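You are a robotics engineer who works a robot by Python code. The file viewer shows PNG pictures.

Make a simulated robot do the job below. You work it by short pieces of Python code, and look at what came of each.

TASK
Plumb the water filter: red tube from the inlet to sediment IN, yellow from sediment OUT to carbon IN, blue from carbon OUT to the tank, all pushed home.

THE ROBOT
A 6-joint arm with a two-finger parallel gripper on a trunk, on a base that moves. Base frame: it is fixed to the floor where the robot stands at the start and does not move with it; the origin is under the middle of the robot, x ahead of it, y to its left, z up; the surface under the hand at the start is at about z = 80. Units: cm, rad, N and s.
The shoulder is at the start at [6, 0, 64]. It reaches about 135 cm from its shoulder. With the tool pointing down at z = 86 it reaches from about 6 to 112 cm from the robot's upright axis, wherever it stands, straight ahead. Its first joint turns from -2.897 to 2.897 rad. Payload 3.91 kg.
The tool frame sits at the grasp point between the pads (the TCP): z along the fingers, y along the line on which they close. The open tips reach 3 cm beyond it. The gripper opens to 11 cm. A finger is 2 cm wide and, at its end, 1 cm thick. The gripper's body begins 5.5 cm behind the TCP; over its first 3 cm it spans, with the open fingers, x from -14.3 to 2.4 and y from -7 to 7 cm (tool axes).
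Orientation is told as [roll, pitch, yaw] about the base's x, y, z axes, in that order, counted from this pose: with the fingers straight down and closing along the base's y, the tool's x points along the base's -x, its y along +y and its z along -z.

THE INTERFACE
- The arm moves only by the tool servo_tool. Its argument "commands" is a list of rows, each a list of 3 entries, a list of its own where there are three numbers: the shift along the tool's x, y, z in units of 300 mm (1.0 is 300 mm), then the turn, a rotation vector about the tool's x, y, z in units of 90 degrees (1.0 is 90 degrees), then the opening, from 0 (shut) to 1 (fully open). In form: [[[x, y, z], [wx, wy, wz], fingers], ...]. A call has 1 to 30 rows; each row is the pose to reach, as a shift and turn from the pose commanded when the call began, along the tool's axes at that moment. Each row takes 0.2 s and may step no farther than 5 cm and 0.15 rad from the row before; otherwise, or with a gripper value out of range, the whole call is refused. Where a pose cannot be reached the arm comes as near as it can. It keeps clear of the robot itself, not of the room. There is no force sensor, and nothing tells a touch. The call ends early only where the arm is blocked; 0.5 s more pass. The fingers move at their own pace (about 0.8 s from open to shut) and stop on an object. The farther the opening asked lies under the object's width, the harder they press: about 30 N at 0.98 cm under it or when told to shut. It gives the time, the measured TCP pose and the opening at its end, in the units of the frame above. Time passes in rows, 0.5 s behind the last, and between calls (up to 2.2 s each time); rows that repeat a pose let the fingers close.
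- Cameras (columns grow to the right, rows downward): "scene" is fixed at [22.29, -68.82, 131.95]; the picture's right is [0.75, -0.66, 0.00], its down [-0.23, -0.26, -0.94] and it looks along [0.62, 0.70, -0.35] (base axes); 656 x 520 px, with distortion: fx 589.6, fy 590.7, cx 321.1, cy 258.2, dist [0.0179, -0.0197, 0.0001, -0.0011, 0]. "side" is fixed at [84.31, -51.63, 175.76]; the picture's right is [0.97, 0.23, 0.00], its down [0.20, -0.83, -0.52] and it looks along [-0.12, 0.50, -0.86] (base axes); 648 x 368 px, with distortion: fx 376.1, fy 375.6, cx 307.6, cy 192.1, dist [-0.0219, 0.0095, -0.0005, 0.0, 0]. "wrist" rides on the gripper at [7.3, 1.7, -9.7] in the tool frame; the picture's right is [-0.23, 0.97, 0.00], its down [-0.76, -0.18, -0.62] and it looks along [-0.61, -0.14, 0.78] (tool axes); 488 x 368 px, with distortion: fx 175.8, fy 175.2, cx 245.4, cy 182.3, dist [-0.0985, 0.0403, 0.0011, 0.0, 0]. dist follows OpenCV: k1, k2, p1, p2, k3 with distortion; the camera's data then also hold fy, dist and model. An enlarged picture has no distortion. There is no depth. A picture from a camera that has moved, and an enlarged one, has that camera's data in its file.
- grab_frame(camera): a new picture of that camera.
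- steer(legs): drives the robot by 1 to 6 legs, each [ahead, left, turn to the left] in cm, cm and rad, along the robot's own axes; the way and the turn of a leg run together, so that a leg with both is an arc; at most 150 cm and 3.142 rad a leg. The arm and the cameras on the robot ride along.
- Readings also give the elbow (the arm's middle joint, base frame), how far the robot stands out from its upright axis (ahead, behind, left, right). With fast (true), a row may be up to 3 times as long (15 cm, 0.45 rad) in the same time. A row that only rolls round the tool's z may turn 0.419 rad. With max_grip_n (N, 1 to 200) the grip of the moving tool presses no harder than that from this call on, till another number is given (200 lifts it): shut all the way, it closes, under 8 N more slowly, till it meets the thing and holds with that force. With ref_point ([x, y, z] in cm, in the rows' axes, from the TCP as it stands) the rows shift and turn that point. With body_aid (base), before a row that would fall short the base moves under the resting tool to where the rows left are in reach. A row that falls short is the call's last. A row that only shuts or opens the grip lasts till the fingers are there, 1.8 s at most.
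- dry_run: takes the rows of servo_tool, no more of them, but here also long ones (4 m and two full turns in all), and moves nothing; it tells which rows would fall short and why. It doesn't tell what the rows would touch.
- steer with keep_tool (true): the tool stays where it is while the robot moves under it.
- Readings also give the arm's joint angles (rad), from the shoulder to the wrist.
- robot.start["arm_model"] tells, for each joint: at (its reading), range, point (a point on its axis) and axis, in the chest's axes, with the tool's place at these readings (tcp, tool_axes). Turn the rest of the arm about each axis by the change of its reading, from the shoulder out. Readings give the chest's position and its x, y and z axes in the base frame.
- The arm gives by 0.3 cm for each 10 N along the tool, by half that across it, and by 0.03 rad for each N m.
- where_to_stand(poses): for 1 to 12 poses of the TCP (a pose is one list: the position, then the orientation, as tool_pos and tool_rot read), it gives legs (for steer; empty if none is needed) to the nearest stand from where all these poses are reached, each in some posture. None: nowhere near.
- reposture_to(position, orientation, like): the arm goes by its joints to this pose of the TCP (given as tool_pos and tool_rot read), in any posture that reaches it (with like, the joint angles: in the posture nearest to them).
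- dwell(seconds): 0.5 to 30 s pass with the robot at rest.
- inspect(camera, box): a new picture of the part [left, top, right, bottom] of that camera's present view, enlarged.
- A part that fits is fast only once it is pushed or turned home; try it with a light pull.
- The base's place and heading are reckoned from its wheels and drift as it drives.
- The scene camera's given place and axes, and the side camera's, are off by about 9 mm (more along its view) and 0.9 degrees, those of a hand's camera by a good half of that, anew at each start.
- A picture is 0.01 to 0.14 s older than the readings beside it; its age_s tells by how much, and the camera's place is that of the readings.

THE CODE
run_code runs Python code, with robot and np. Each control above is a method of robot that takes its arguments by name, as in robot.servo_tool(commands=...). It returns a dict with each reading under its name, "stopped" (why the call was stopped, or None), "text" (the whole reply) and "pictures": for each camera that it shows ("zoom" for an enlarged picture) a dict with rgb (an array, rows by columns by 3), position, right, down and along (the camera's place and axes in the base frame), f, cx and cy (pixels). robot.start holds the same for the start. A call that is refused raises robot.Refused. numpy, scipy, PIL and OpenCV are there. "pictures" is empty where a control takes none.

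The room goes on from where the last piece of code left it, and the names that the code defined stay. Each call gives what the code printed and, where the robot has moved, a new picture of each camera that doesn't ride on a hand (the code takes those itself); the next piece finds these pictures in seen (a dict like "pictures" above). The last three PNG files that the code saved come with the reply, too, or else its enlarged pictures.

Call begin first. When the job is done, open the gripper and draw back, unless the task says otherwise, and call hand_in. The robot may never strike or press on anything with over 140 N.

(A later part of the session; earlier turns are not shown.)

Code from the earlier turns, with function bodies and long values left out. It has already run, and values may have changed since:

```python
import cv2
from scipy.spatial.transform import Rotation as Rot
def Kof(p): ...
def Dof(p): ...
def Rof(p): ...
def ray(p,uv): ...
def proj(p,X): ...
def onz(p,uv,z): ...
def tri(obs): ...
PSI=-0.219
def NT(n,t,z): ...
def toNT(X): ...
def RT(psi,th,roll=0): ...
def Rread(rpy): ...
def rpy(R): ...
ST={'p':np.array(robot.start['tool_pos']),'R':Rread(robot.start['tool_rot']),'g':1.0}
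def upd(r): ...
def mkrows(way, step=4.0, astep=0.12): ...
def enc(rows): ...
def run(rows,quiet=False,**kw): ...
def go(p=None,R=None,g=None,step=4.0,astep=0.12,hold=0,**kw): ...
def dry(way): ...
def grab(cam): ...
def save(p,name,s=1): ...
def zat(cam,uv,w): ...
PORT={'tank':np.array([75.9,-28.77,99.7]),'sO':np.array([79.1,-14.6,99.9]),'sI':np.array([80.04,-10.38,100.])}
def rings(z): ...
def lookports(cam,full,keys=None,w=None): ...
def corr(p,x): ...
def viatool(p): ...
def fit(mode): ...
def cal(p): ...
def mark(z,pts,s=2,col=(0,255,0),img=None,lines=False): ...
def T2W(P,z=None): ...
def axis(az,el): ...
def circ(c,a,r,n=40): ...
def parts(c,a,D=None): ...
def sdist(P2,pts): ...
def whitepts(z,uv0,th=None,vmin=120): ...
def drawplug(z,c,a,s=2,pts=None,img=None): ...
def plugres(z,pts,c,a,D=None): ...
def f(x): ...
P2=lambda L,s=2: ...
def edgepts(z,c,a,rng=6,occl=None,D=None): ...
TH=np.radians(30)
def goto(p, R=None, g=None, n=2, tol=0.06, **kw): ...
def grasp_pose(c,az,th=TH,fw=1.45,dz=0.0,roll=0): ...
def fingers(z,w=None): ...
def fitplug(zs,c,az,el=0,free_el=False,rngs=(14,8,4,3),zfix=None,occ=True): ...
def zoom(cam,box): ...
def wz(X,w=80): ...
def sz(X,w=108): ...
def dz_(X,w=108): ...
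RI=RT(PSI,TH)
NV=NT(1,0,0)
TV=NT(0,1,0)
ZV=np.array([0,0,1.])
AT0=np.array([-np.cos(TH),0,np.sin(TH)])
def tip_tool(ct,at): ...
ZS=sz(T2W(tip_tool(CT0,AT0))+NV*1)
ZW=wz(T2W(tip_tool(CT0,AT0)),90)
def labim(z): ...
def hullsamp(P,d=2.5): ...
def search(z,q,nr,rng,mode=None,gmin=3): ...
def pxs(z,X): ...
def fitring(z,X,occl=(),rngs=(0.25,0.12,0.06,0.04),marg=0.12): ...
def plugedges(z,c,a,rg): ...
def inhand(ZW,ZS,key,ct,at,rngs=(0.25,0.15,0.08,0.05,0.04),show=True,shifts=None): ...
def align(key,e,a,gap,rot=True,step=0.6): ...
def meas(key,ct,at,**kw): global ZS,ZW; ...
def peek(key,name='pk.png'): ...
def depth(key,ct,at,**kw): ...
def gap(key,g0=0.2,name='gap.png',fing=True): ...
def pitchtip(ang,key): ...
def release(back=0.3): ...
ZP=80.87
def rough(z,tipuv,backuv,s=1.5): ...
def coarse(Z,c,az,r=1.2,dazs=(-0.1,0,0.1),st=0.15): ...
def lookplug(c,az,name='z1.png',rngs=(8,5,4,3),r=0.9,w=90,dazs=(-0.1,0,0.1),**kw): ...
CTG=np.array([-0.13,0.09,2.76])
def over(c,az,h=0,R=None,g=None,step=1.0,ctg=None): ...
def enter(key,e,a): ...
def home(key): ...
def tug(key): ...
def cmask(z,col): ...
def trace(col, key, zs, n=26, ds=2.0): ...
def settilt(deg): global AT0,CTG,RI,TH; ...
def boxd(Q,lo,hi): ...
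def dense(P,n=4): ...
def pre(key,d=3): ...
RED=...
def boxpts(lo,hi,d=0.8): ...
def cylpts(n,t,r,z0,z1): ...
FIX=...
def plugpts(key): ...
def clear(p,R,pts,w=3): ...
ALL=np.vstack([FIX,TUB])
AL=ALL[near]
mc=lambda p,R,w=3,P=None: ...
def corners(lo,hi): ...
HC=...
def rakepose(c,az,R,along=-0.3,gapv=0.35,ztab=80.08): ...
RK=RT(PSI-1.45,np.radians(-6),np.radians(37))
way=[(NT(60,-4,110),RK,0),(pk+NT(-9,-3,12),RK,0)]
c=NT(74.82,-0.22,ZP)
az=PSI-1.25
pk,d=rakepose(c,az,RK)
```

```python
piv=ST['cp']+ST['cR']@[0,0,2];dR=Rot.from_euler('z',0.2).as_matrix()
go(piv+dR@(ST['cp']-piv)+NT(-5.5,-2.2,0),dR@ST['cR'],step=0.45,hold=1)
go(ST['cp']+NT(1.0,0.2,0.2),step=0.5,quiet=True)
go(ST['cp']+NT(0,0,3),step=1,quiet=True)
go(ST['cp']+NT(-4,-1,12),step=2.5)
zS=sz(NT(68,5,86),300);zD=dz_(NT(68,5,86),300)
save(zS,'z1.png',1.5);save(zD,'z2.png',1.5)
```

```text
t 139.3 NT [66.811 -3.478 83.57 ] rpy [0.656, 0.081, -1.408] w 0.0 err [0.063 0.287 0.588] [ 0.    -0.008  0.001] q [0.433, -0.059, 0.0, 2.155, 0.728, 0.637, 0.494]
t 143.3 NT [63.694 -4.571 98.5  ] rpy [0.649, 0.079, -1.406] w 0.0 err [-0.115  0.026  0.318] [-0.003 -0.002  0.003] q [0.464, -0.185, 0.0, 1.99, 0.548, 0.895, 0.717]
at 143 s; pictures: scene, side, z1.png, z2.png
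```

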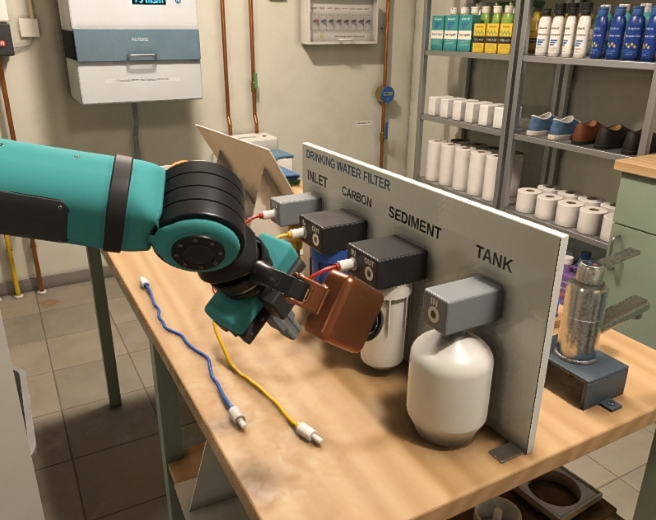

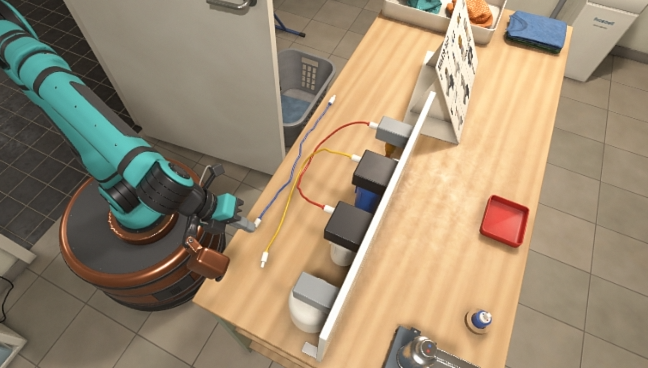

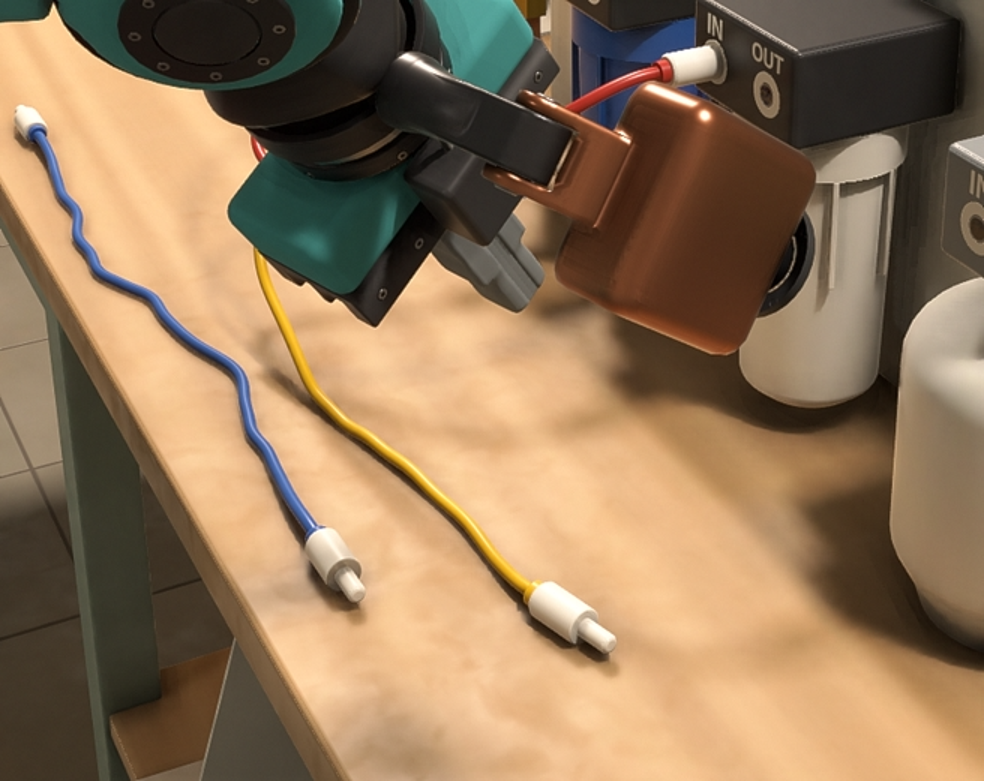

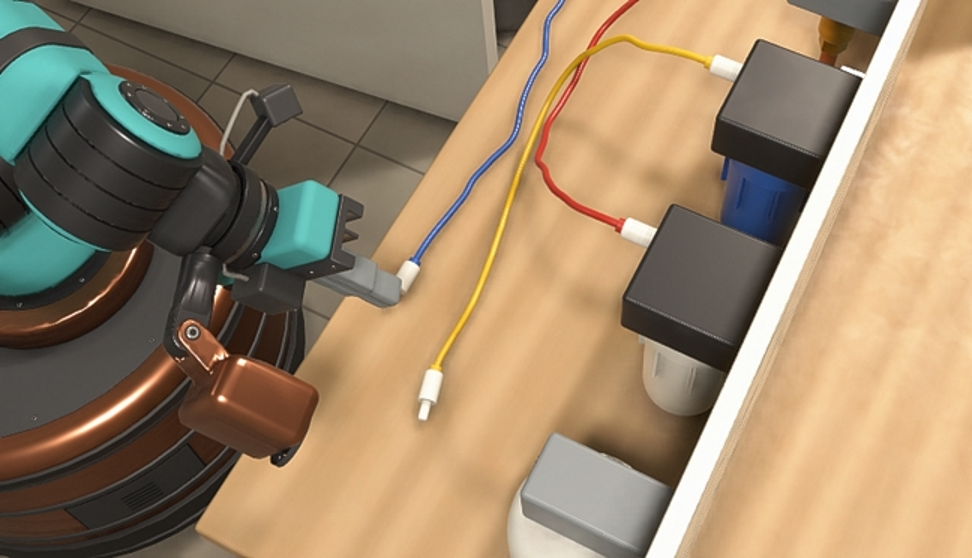

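```python
def scenefit(z,tipuv,backuv):
    c,az=rough(z,tipuv,backuv);zs=sz(c);x,vs=fitplug([zs],c,az,zfix=81.0);c,az=x[:3]+NT(0.5,0.3,-0.12),x[3];print(toNT(c),az-PSI);return c,az
c,az=scenefit(zS,(608,643),(533,594))
R=RT(az,TH);p=c-R@CTG
print([mc(p+ZV*h,R) for h in (0,2,4,8,12,16)])
way=[(NT(61,-5,100),R,0.26),(p+NT(-2,-1,8),R,0.26)]
rows=mkrows(way,step=2.0,astep=0.1);cl=[mc(p_,R_,3,ALL) for p_,R_,g in rows];print(cl)
if min(cl)>1.5:
    run(rows);goto(p+ZV*3.5,R,step=1.5,n=1);c,az=lookplug(c,az)
```

```text
[67.111 -4.234 80.88 ] -1.302586845001139
[2.9, 2.8, 3.2, 3.8, 5.1, 7.5]
[13.1, 13.4, 13.7, 14.1, 14.5, 14.1, 13.6, 13.2, 12.7, 12.3, 10.9, 9.6, 8.3, 7.1, 6.0]
t 146.7 NT [64.464 -3.703 91.55 ] rpy [-0.004, -0.521, -1.52] w 2.91 err [-0.135  0.124  0.322] [ 0.002  0.004 -0.   ] q [0.133, -0.031, 0.0, 1.943, -0.557, 1.187, 1.59]
at [66.558 -2.848 86.7  ] miss [-0.064 -0.052 -0.028] [-0.002 -0.004  0.002] w 2.91 t 148.0
plug [67.004 -4.122 80.844] az -1.3069875400634248 in tool [1.776 0.07  5.741]
at 148 s; pictures: scene, side, z1.png
```

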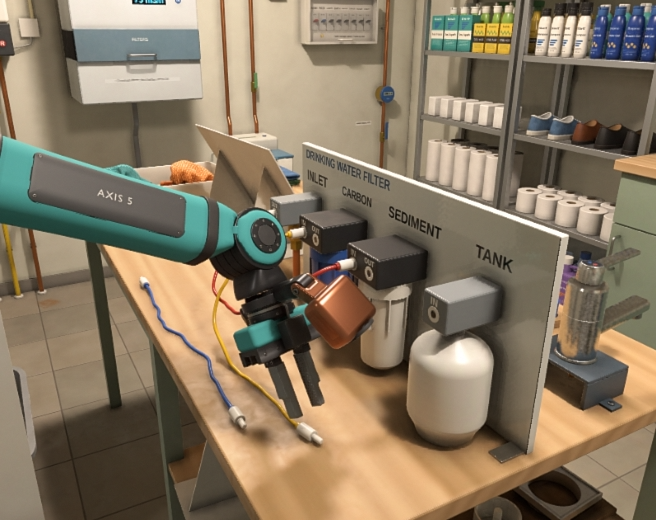

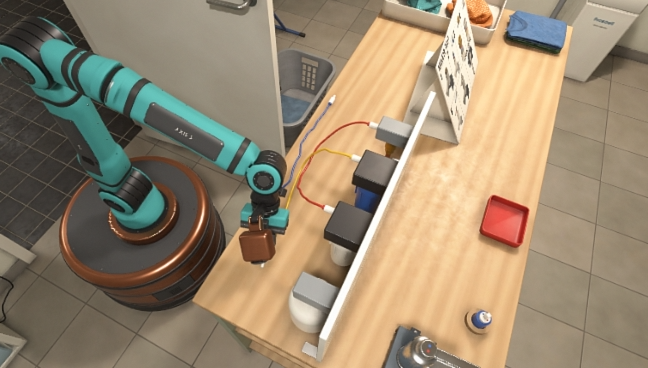

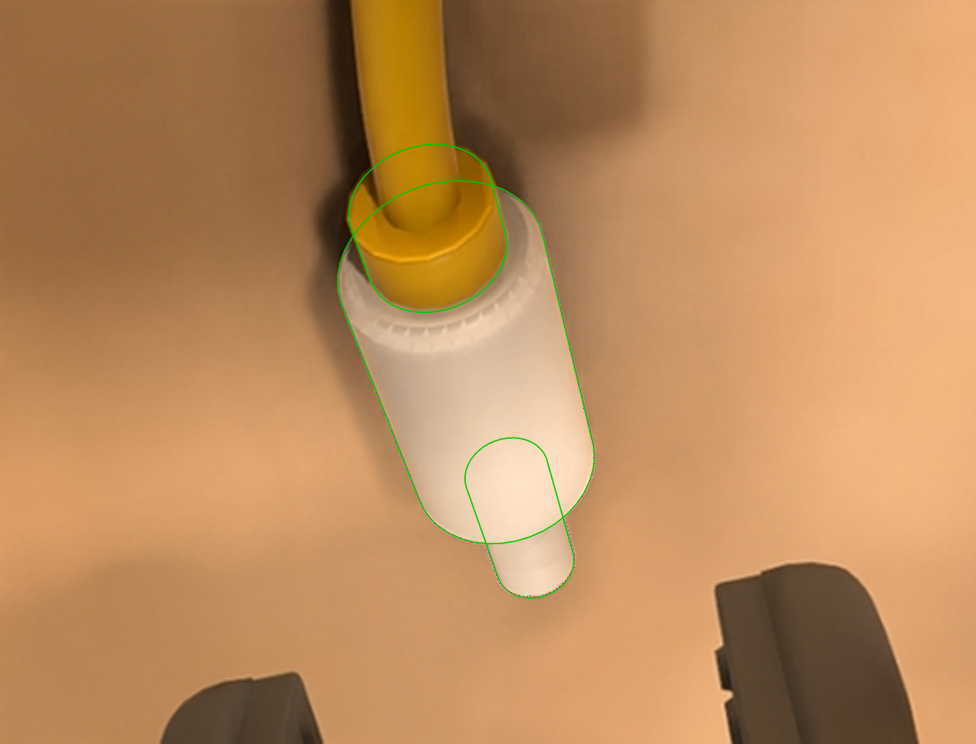

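```python
def grasp(c,az):
    over(c,az,1.5);over(c,az,0.3)
    c2,az2=lookplug(c,az,r=0,name='gr.png')
    assert np.linalg.norm(c2-c)<0.35 and abs(az2-az)<0.05
    over(c2,az2,0);go(g=0.0,hold=3);assert 1.25<ST['r']['width']<1.55
    return c2,az2
c,az=grasp(c,az)
way=[(ST['cp']+NT(-0.3,0.7,3),ST['cR'],0),(NT(65.5,0,93),RT(PSI-0.9,TH),0),(NT(68,3.0,100.5),RT(PSI-0.15,TH),0)]
rows=mkrows(way,step=1.3,astep=0.06);print(min(mc(p_,R_,1.4,ALL) for p_,R_,g in rows))
run(rows)
goto(pre('sO'),RI,step=1.0,astep=0.06,n=1)
e,a,ct,at,sh=meas('sO',CTG+AT0*0.05,AT0)
```

```text
t 149.3 NT [66.567 -2.61  84.86 ] rpy [0.004, -0.529, -1.533] w 2.91 err [-0.15   0.147  0.462] [-0.005 -0.004 -0.004] q [0.115, 0.042, 0.0, 1.993, -0.593, 1.091, 1.691]
t 150.1 NT [66.637 -2.738 83.39 ] rpy [-0.003, -0.519, -1.518] w 2.91 err [-0.05   0.067  0.36 ] [-0.001 -0.001  0.003] q [0.119, 0.051, 0.0, 2.009, -0.593, 1.072, 1.691]
plug [67.123 -4.216 80.764] az -1.3061601752638192 in tool [-0.047  0.081  3.051]
t 150.6 NT [66.638 -2.697 83.22 ] rpy [0.001, -0.525, -1.531] w 2.91 err [-0.035  0.145  0.468] [-0.002 -0.002 -0.003] q [0.117, 0.052, 0.0, 2.011, -0.602, 1.066, 1.707]
t 151.8 NT [66.589 -2.708 83.19 ] rpy [-0.001, -0.527, -1.531] w 1.36 err [-0.085  0.145  0.438] [-0.004 -0.    -0.004] q [0.117, 0.052, 0.0, 2.012, -0.602, 1.068, 1.709]
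2.5
t 157.0 NT [ 67.79    2.989 100.81 ] rpy [0.002, -0.528, -0.371] w 1.36 err [-0.208  0.035  0.31 ] [ 0.    -0.005 -0.001] q [0.157, -0.131, 0.0, 1.869, -0.134, 0.888, 0.269]
at [ 73.915   3.317 100.54 ] miss [ 0.162 -0.011 -0.061] [ 0.001 -0.002 -0.001] w 1.36 t 159.2
shifts [array([-0.   , -0.037,  0.008]), array([-0.009, -0.007, -0.026])] 
tip-port [-2.835 -0.039 -0.005] az -0.007 el 0.067 ct [-0.08   0.046  2.906] at [-0.897 -0.006  0.442]
at 159 s; pictures: scene, side, gr.png, fit.png
```

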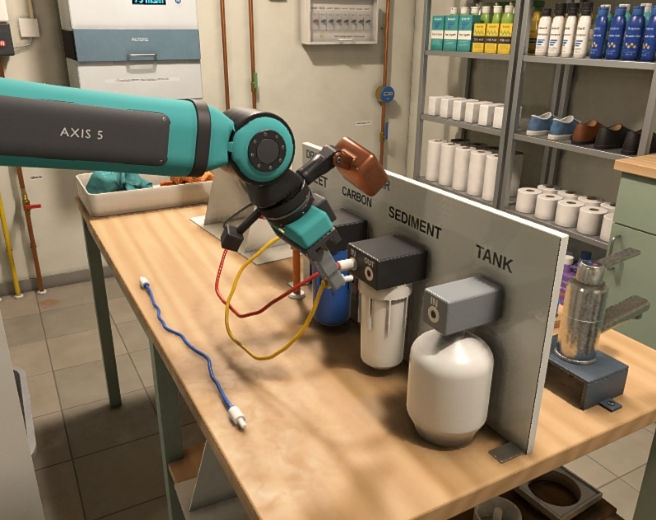

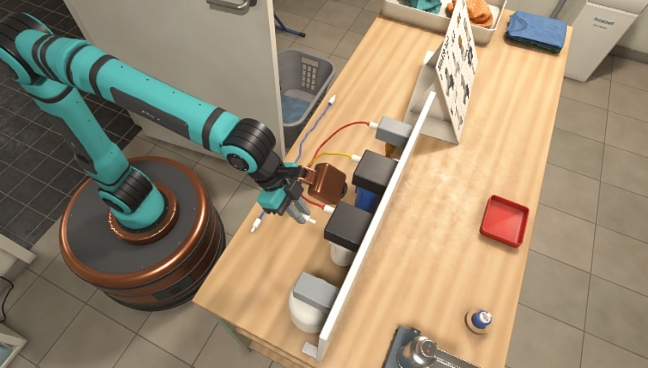

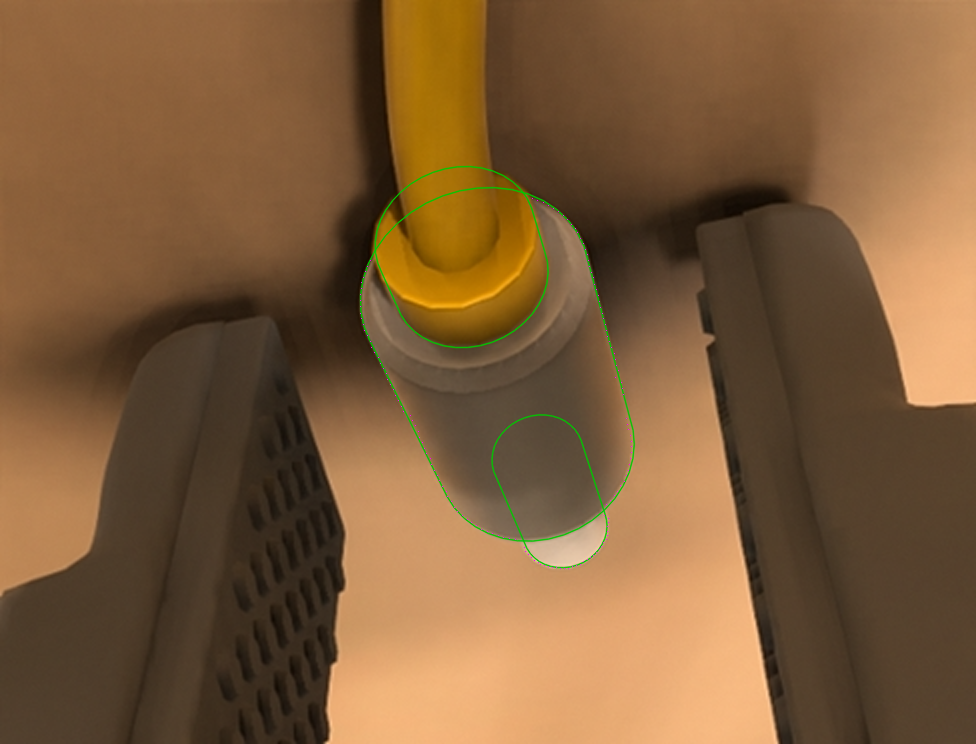

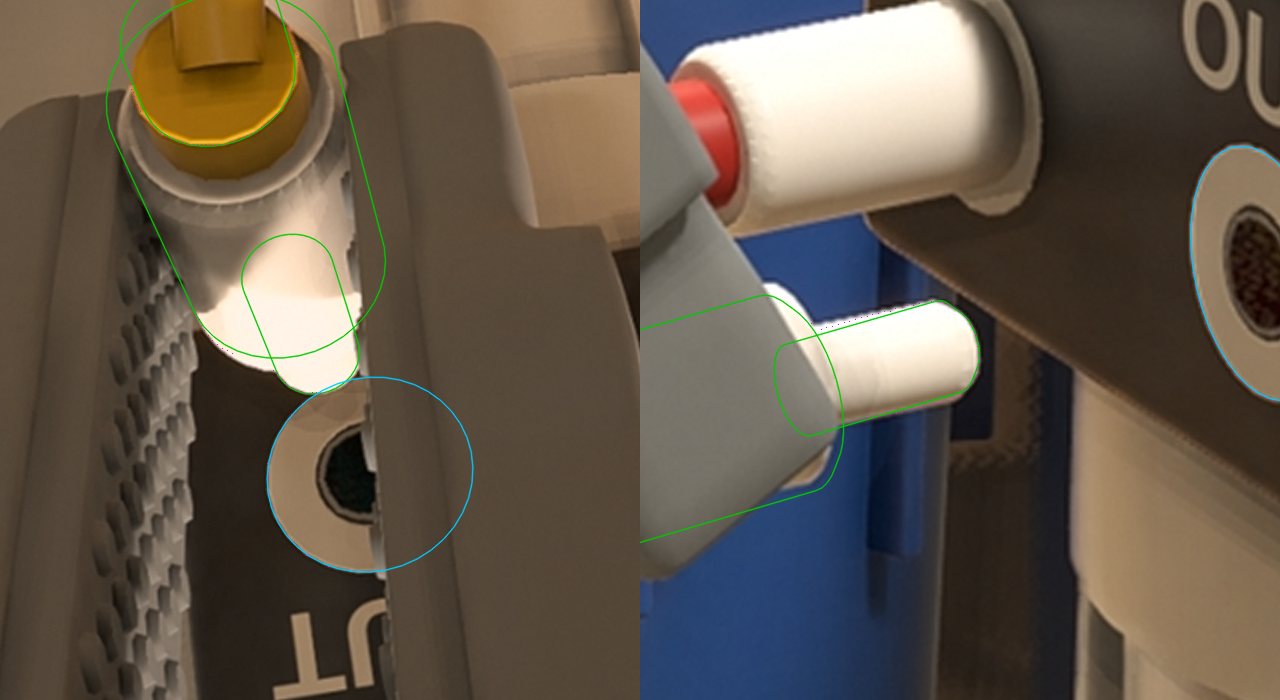

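```python
save(sz(NT(70,8,92),220),'z1.png',1.5)
W=grab('wrist');save(W,'w.png',2)
e,a,ct,at,sh=inhand(ZW,ZS,'sO',np.array([-0.2,0.085,2.87]),np.array([-0.872,0,0.489]),rngs=(0.1,0.08,0.05,0.04))
```

```text
shifts [array([-0.   , -0.037,  0.008]), array([-0.009, -0.007, -0.026])] 
tip-port [-2.833 -0.032 -0.029] az -0.018 el -0.002 ct [-0.161  0.084  2.756] at [-0.864 -0.017  0.503]
at 159 s; pictures: z1.png, w.png, fit.png
```

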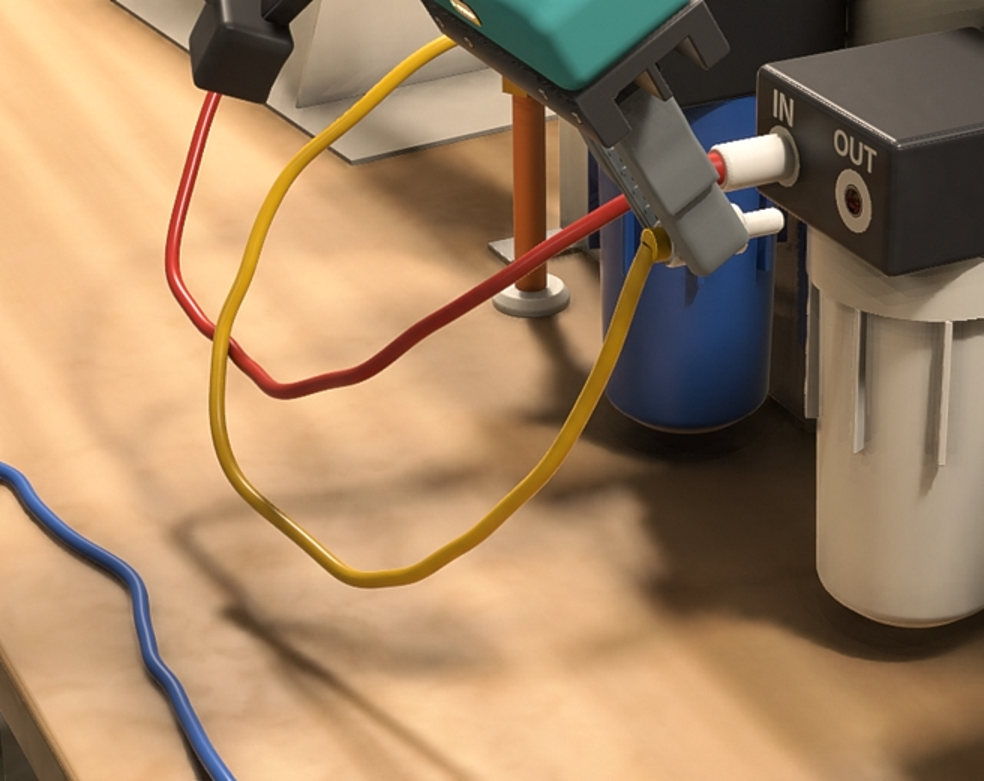

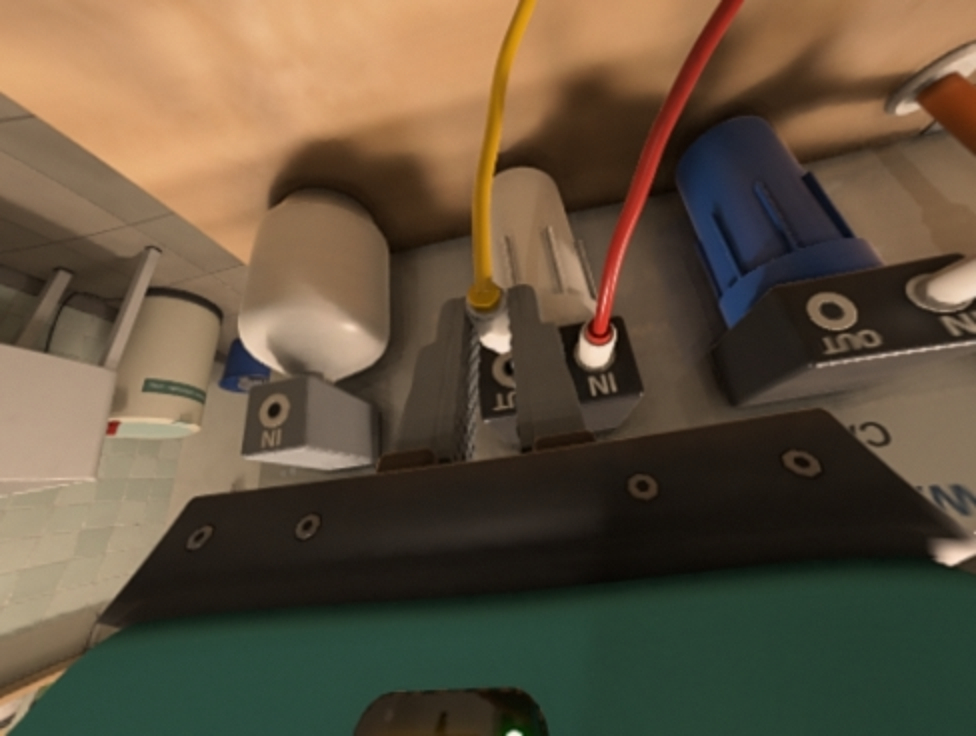

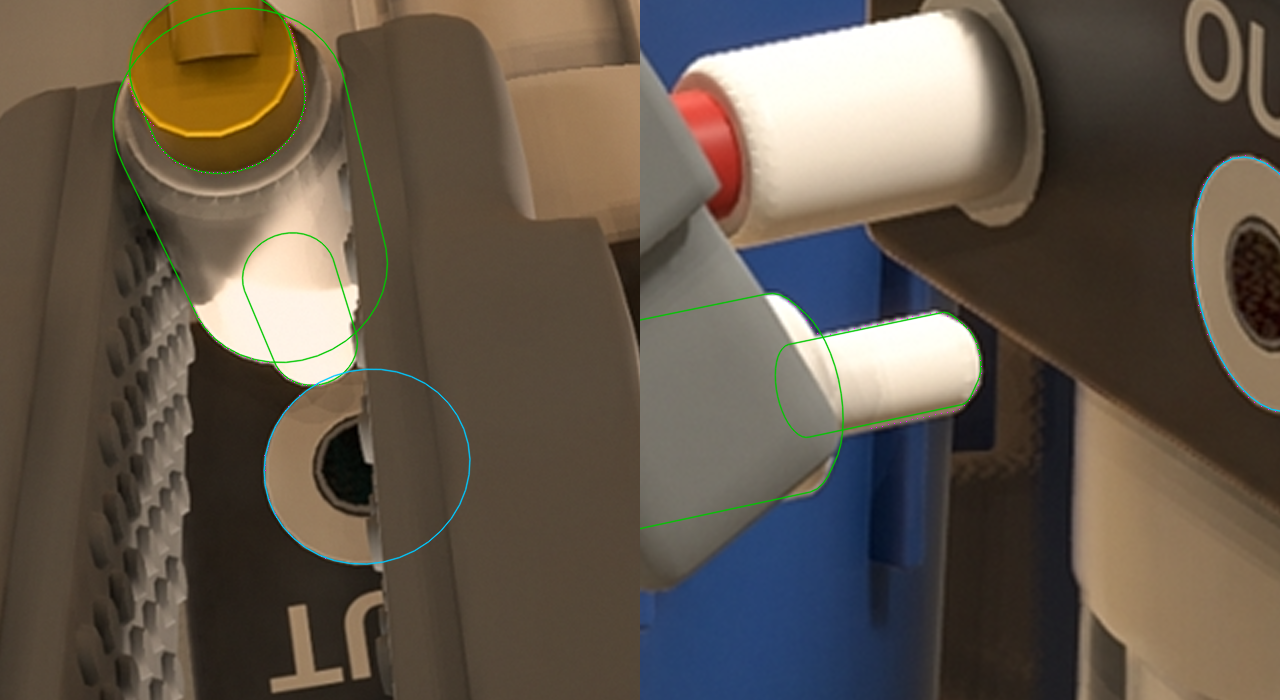

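```python
ctY,atY=ct.copy(),at.copy()
go(ST['cp']-NV*6-TV*2,step=1.0,hold=1)
P0,RR0=ST['cp'].copy(),ST['cR'].copy();piv=P0+RR0@ctY
def rolled(ang):
    dR=Rot.from_rotvec(NV*ang).as_matrix();return piv+dR@(P0-piv),dR@RR0
print([mc(*rolled(a_),1.4,FIX) for a_ in(-0.9,-0.5,0.5,0.9)],[mc(*rolled(a_),1.4,dense(RED)) for a_ in(-0.9,-0.5,0.5,0.9)])
print(dry([(*rolled(a_),0) for a_ in(0.45,0.9,0.45,0,-0.45,-0.9)]))
ims=[]
def snap(): 
    ims.append(np.hstack([cv2.resize(sz(piv+NT(-4,3,-6),260)['rgb'],(469,372)),wz(T2W(ctY)-NV*1.5,160)['rgb']]))
def rollto(a0,a1):
    run([(*rolled(a_),0) for a_ in list(np.linspace(a0,a1,int(abs(a1-a0)/0.08)+2)[1:])+[a1]],quiet=True)
snap();rollto(0,0.8);snap();rollto(0.8,-0.7);snap();rollto(-0.7,0);snap()
save(np.vstack([np.hstack(ims[:2]),np.hstack(ims[2:])]),'z1.png')
```

```text
t 161.0 NT [ 67.818   1.479 100.6  ] rpy [0.001, -0.525, -0.221] w 1.36 err [-0.111  0.167  0.309] [ 0.001 -0.006 -0.002] q [0.216, -0.133, 0.0, 1.876, 0.0, 0.871, 0.005]
[4.4, 8.0, 7.7, 3.6] [4.8, 6.6, 7.1, 7.8]
every row is in reach
at 170 s; pictures: scene, side, z1.png
```

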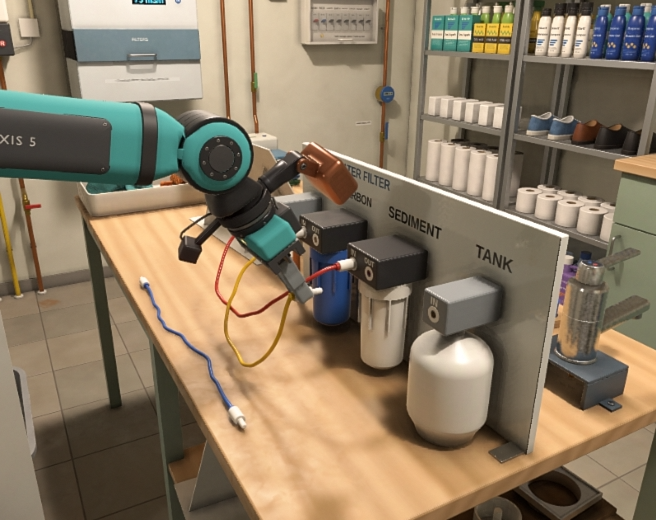

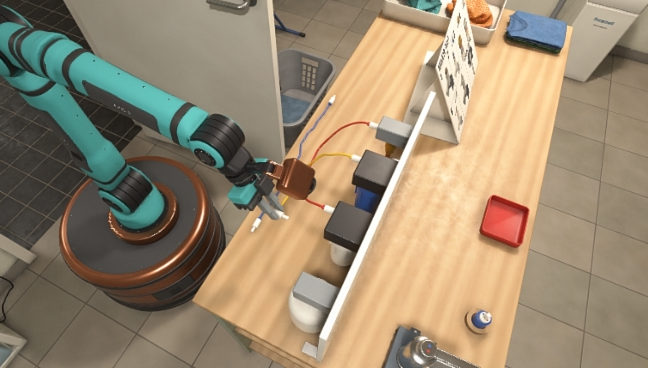

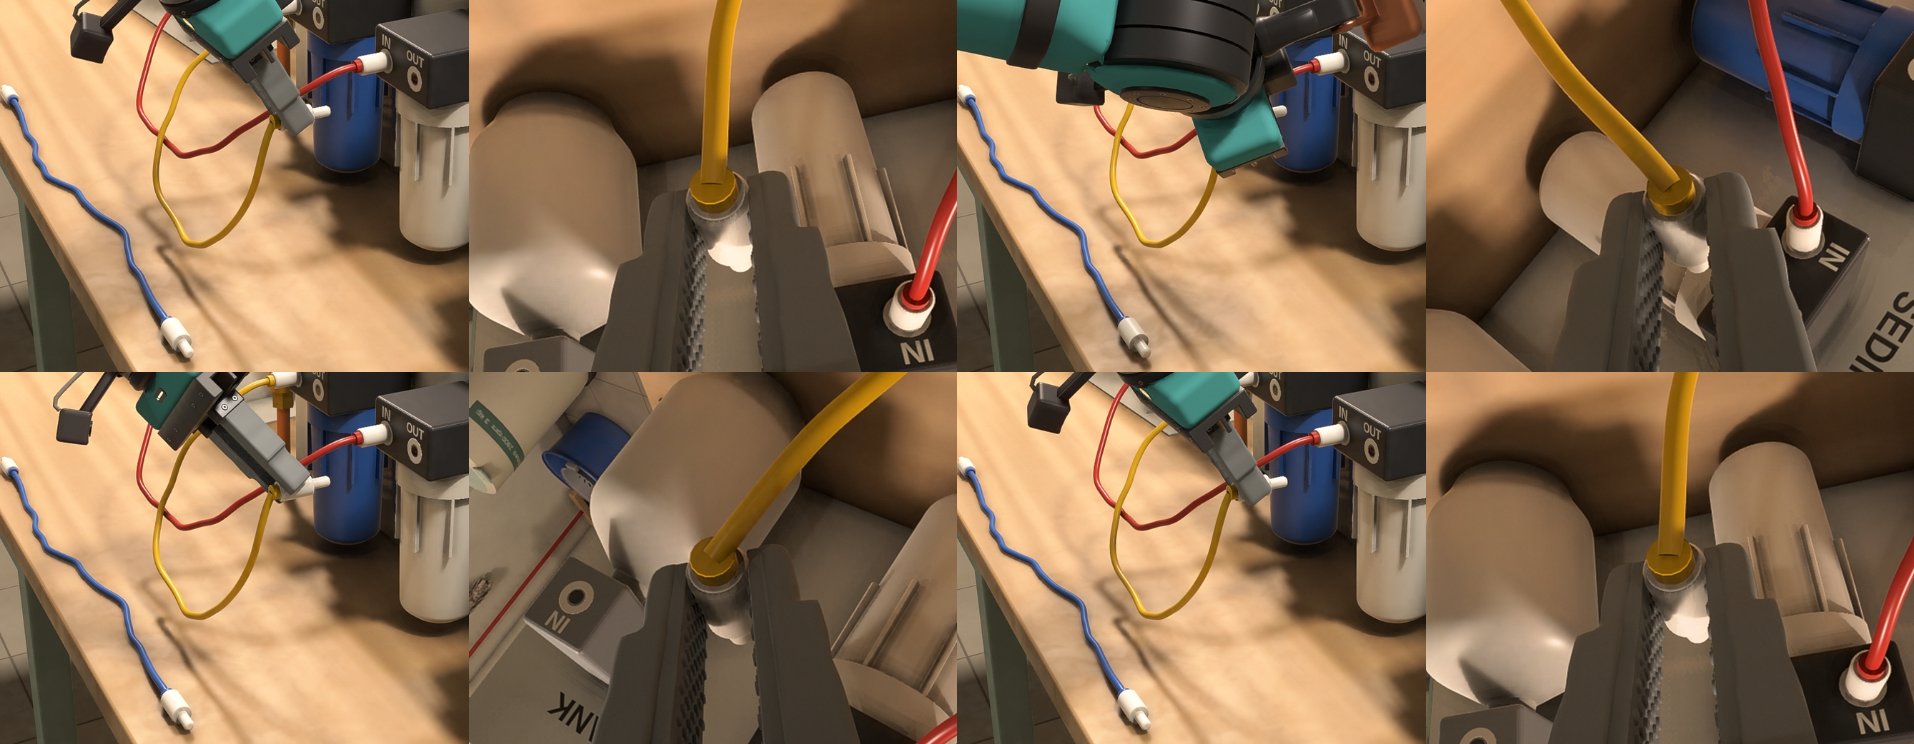

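```python
_inhand=inhand
def meas(key,ct,at,rngs=(0.15,0.1,0.06,0.04),**kw):
    global ZW,ZS
    tp=T2W(tip_tool(ct,at));ZW=wz(tp,90);ZS=sz(tp)
    return inhand(ZW,ZS,key,ct,at,rngs=rngs,**kw)
goto(PORT['sO']-NV*2.0-RI@tip_tool(ctY,atY),RI,step=1.0,astep=0.06,n=1)
e,a,ct,at,sh=meas('sO',ctY,atY)
if np.linalg.norm(ct-ctY)<0.15:
    align('sO',e,a,0.7);e,a,ct,at,sh=meas('sO',ct,at)
```

```text
at [ 74.812   3.292 100.46 ] miss [ 0.06  -0.09  -0.108] [-0.001  0.003  0.002] w 1.36 t 172.4
shifts [array([ 0.044, -0.091,  0.128]), array([-0.01 , -0.006, -0.026])] 
tip-port [-1.911  0.017 -0.295] az -0.009 el -0.001 ct [-0.199  0.078  2.848] at [-0.867 -0.011  0.499]
t 173.5 NT [ 75.891   3.276 100.85 ] rpy [-0.002, -0.523, -0.208] w 1.36 err [-0.201  0.172  0.461] [-0.003 -0.006 -0.   ] q [0.188, 0.003, 0.0, 1.733, -0.014, 0.881, 0.026]
shifts [array([ 0.06 , -0.016,  0.134]), array([-0.006, -0.008, -0.024])] 
tip-port [-0.794 -0.041  0.085] az 0.0 el 0.004 ct [-0.231  0.073  2.891] at [-0.868 -0.01   0.496]
at 174 s; pictures: scene, side, fit.png
```

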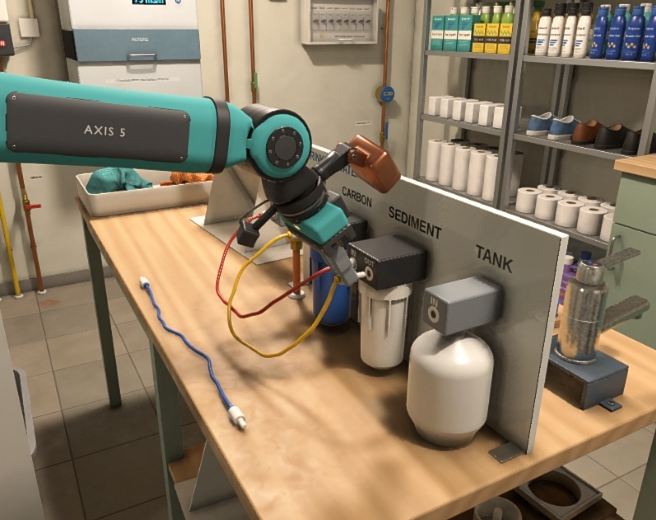

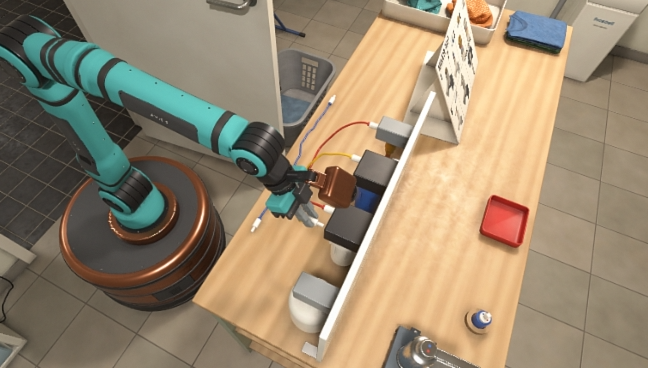

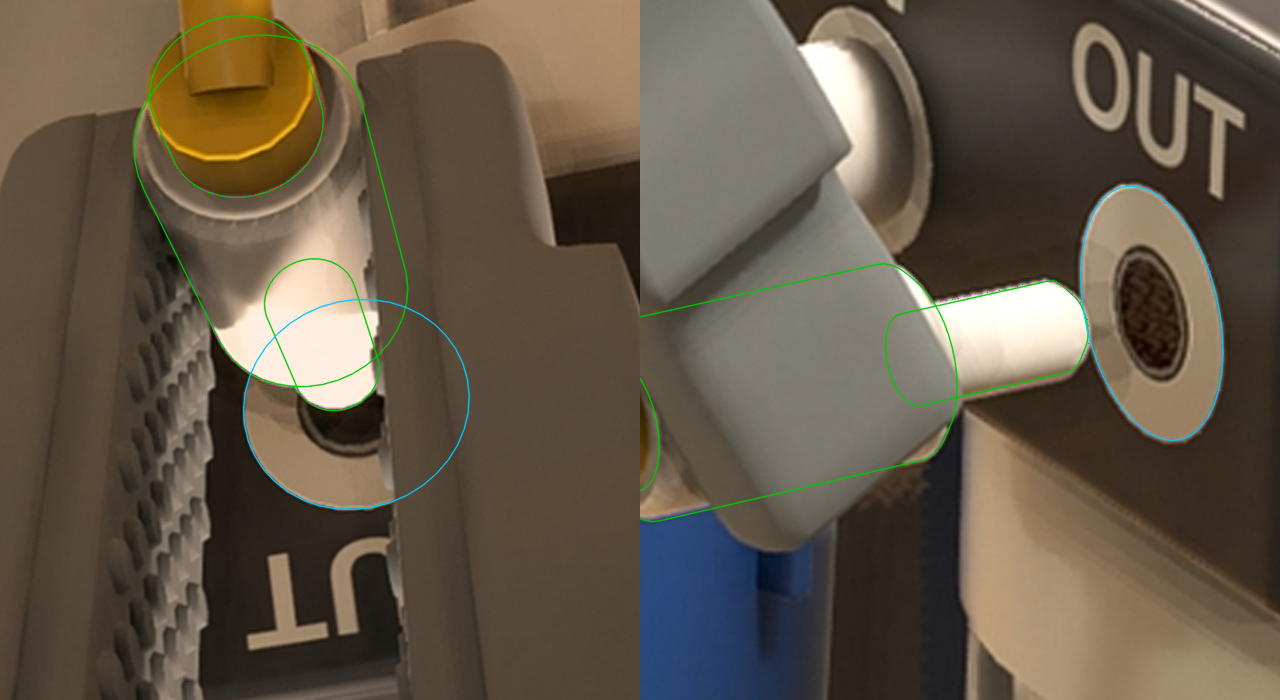

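```python
def finish(key,e,a,ct,at):
    for i in range(3):
        if np.hypot(e@TV,e[2])<0.06: break
        align(key,e,a,0.45,rot=False);e,a,ct,at,sh=meas(key,ct,at)
    assert np.hypot(e@TV,e[2])<0.09
    g=enter(key,e,a)
    if g<1.2: home(key)
finish('sO',e,a,ct,at)
```

```text
t 174.2 NT [ 76.267   3.38  100.68 ] rpy [-0.002, -0.523, -0.208] w 1.36 err [-0.156  0.227  0.377] [-0.003 -0.006 -0.   ] q [0.187, 0.009, 0.0, 1.728, -0.016, 0.88, 0.028]
shifts [array([0.047, 0.014, 0.101]), array([-0.002, -0.009, -0.022])] 
tip-port [-0.422  0.041 -0.038] az 0.002 el 0.005 ct [-0.222  0.076  2.874] at [-0.869 -0.008  0.495]
t 175.7 NT [ 77.265   3.315 100.76 ] rpy [0.0, -0.523, -0.206] w 1.36 err [-0.184  0.208  0.418] [-0.001 -0.006  0.003] q [0.188, 0.024, 0.0, 1.71, -0.012, 0.883, 0.023]
gap sO 1.14 dz 0.002
t 178.1 NT [ 78.378   3.286 100.78 ] rpy [-0.002, -0.511, -0.208] w 1.36 err [-0.544  0.259  0.452] [ 0.002  0.018 -0.   ] q [0.188, 0.049, 0.0, 1.682, -0.014, 0.897, 0.026]
gap sO -0.028 dz 0.015
t 178.9 NT [ 78.388   3.289 100.8  ] rpy [-0.001, -0.507, -0.211] w 1.36 err [-0.778  0.313  0.472] [ 0.004  0.021 -0.003] q [0.188, 0.052, 0.0, 1.677, -0.016, 0.902, 0.028]
gap sO -0.031 dz 0.033
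at 179 s; pictures: scene, side, fit.png, g0.png, g1.png
```

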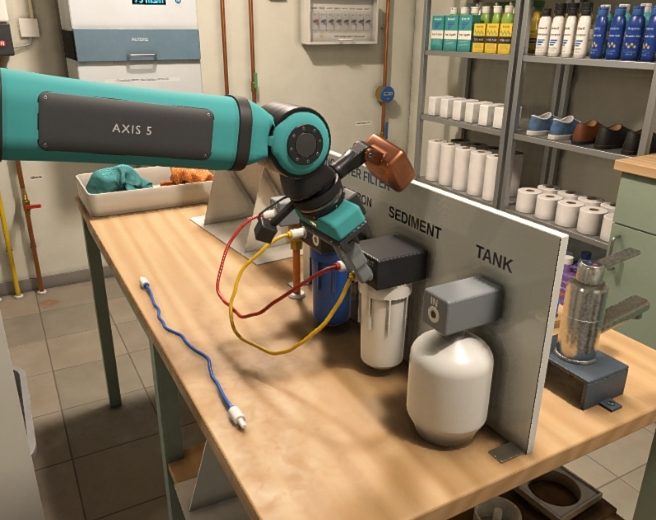

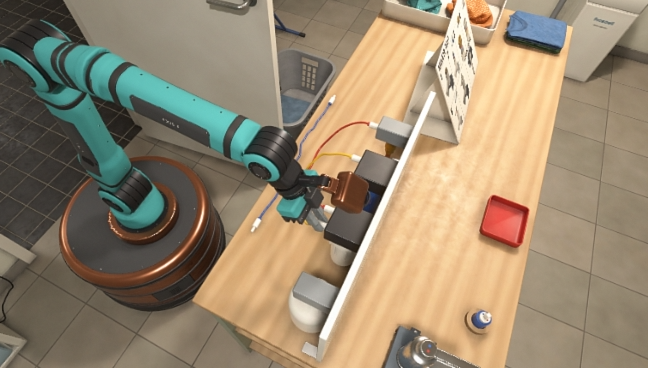

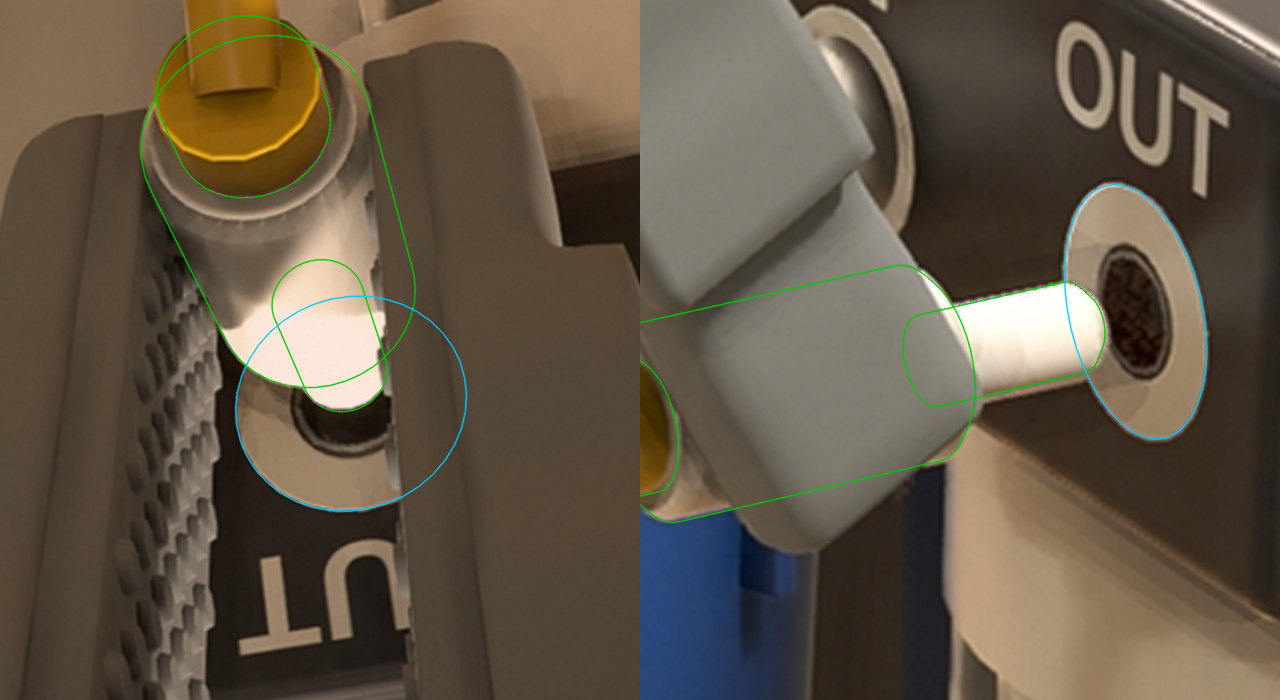

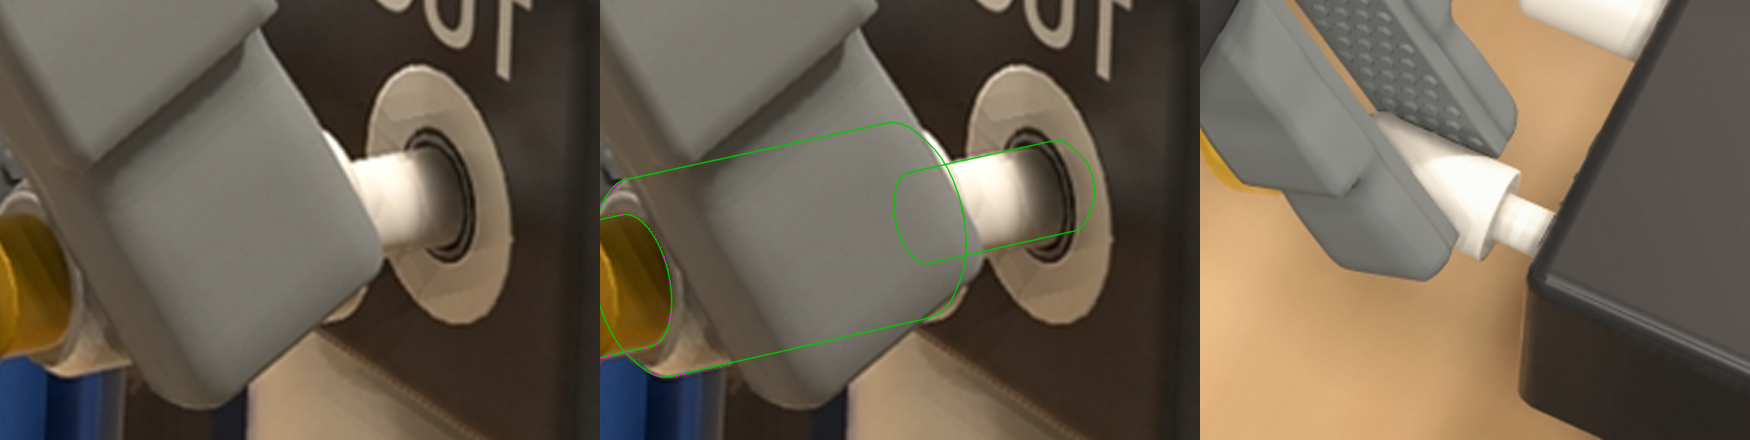

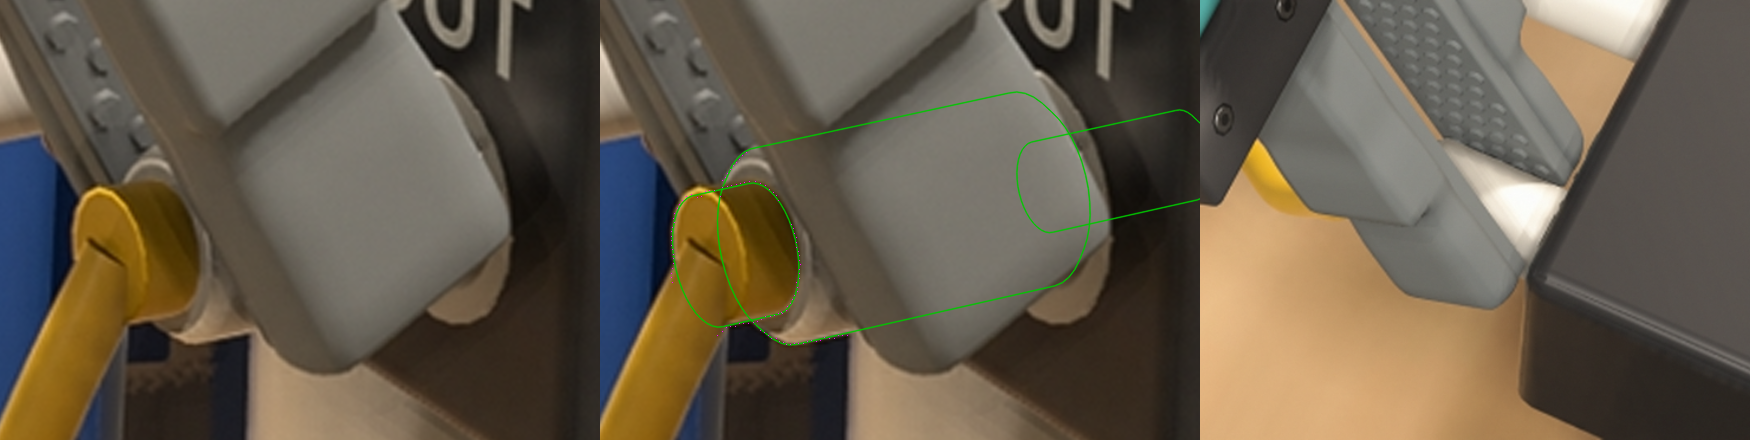

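```python
g=tug('sO')
if g<0.03:
    release();gap('sO',0.0,'g0.png',fing=False)
    go(NT(60,20,122))
    zS=sz(NT(68,18,88),330);zD=dz_(NT(68,20,88),330)
    RED=trace('red','in',[zS,zD],n=25);YEL=trace('yel','cI',[zS,zD],n=25)
    print(np.hstack([np.array([toNT(p) for p in RED]),np.array([toNT(p) for p in YEL])]).round(1))
    save(mark(zS,np.vstack([RED,YEL]),s=1.5),'z1.png');save(mark(zD,np.vstack([RED,YEL]),s=1.5),'z2.png')
```

```text
t 180.3 NT [ 78.463   3.367 100.68 ] rpy [0.003, -0.527, -0.211] w 1.36 err [0.362 0.14  0.347] [ 0.001 -0.011 -0.001] q [0.19, 0.04, 0.0, 1.693, -0.012, 0.878, 0.026]
gap sO -0.031 dz -0.021
t 183.6 NT [ 75.43    3.276 105.98 ] rpy [0.002, -0.522, -0.208] w 2.89 err [-0.012  0.159  0.431] [ 0.001 -0.006  0.002] q [0.188, -0.009, 0.0, 1.653, -0.009, 0.974, 0.023]
gap sO -0.054 dz -0.006
t 185.6 NT [ 59.765  20.125 122.49 ] rpy [0.0, -0.522, -0.208] w 2.89 err [-0.202  0.173  0.49 ] [-0.001 -0.005  0.001] q [-0.187, -0.161, 0.0, 1.501, -0.201, 1.316, 0.398]
[[79.9 36.6 98.4 79.9 24.3 98.3]
 [77.9 36.6 98.4 77.9 24.3 98.3]
 [76.  36.6 97.8 75.9 24.3 98.1]
 [74.2 36.3 96.9 74.  24.1 97.4]
 [72.7 35.9 95.6 72.3 23.7 96.4]
 [71.3 35.2 94.4 70.6 23.4 95.3]
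 [70.2 34.7 92.8 69.4 23.7 93.8]
 [69.3 34.1 91.1 68.6 23.8 92. ]
 [68.3 33.4 89.5 67.8 23.9 90.1]
 [67.4 32.2 88.1 67.  23.7 88.3]
 [66.9 30.4 87.6 66.4 23.3 86.5]
 [66.9 28.4 87.1 66.1 21.7 85.2]
 [67.2 26.5 86.8 66.4 20.1 84.1]
 [67.1 24.6 86.2 67.1 18.3 83.7]
 [67.3 22.6 86.5 67.6 16.3 83.6]
 [67.2 20.7 87.1 68.3 14.5 83.6]
 [67.4 18.8 87.9 69.2 12.7 83.7]
 [67.7 17.1 88.8 70.3 11.1 84.2]
 [68.2 15.4 89.6 71.3  9.7 85.2]
 [68.9 13.8 90.6 72.3  8.5 86.5]
 [69.8 12.7 92.1 73.2  7.4 87.9]
 [70.6 11.5 93.5 74.1  6.5 89.4]
 [71.8 10.4 94.7 75.   5.6 91. ]
 [73.1  9.4 95.8 75.8  4.9 92.7]
 [74.5  8.6 96.9 76.5  4.2 94.4]
 [76.1  8.1 98.  77.1  3.6 96.2]
 [77.8  7.6 98.9 77.7  3.  98. ]]
at 186 s; pictures: scene, side, g0.png, z1.png, z2.png
```

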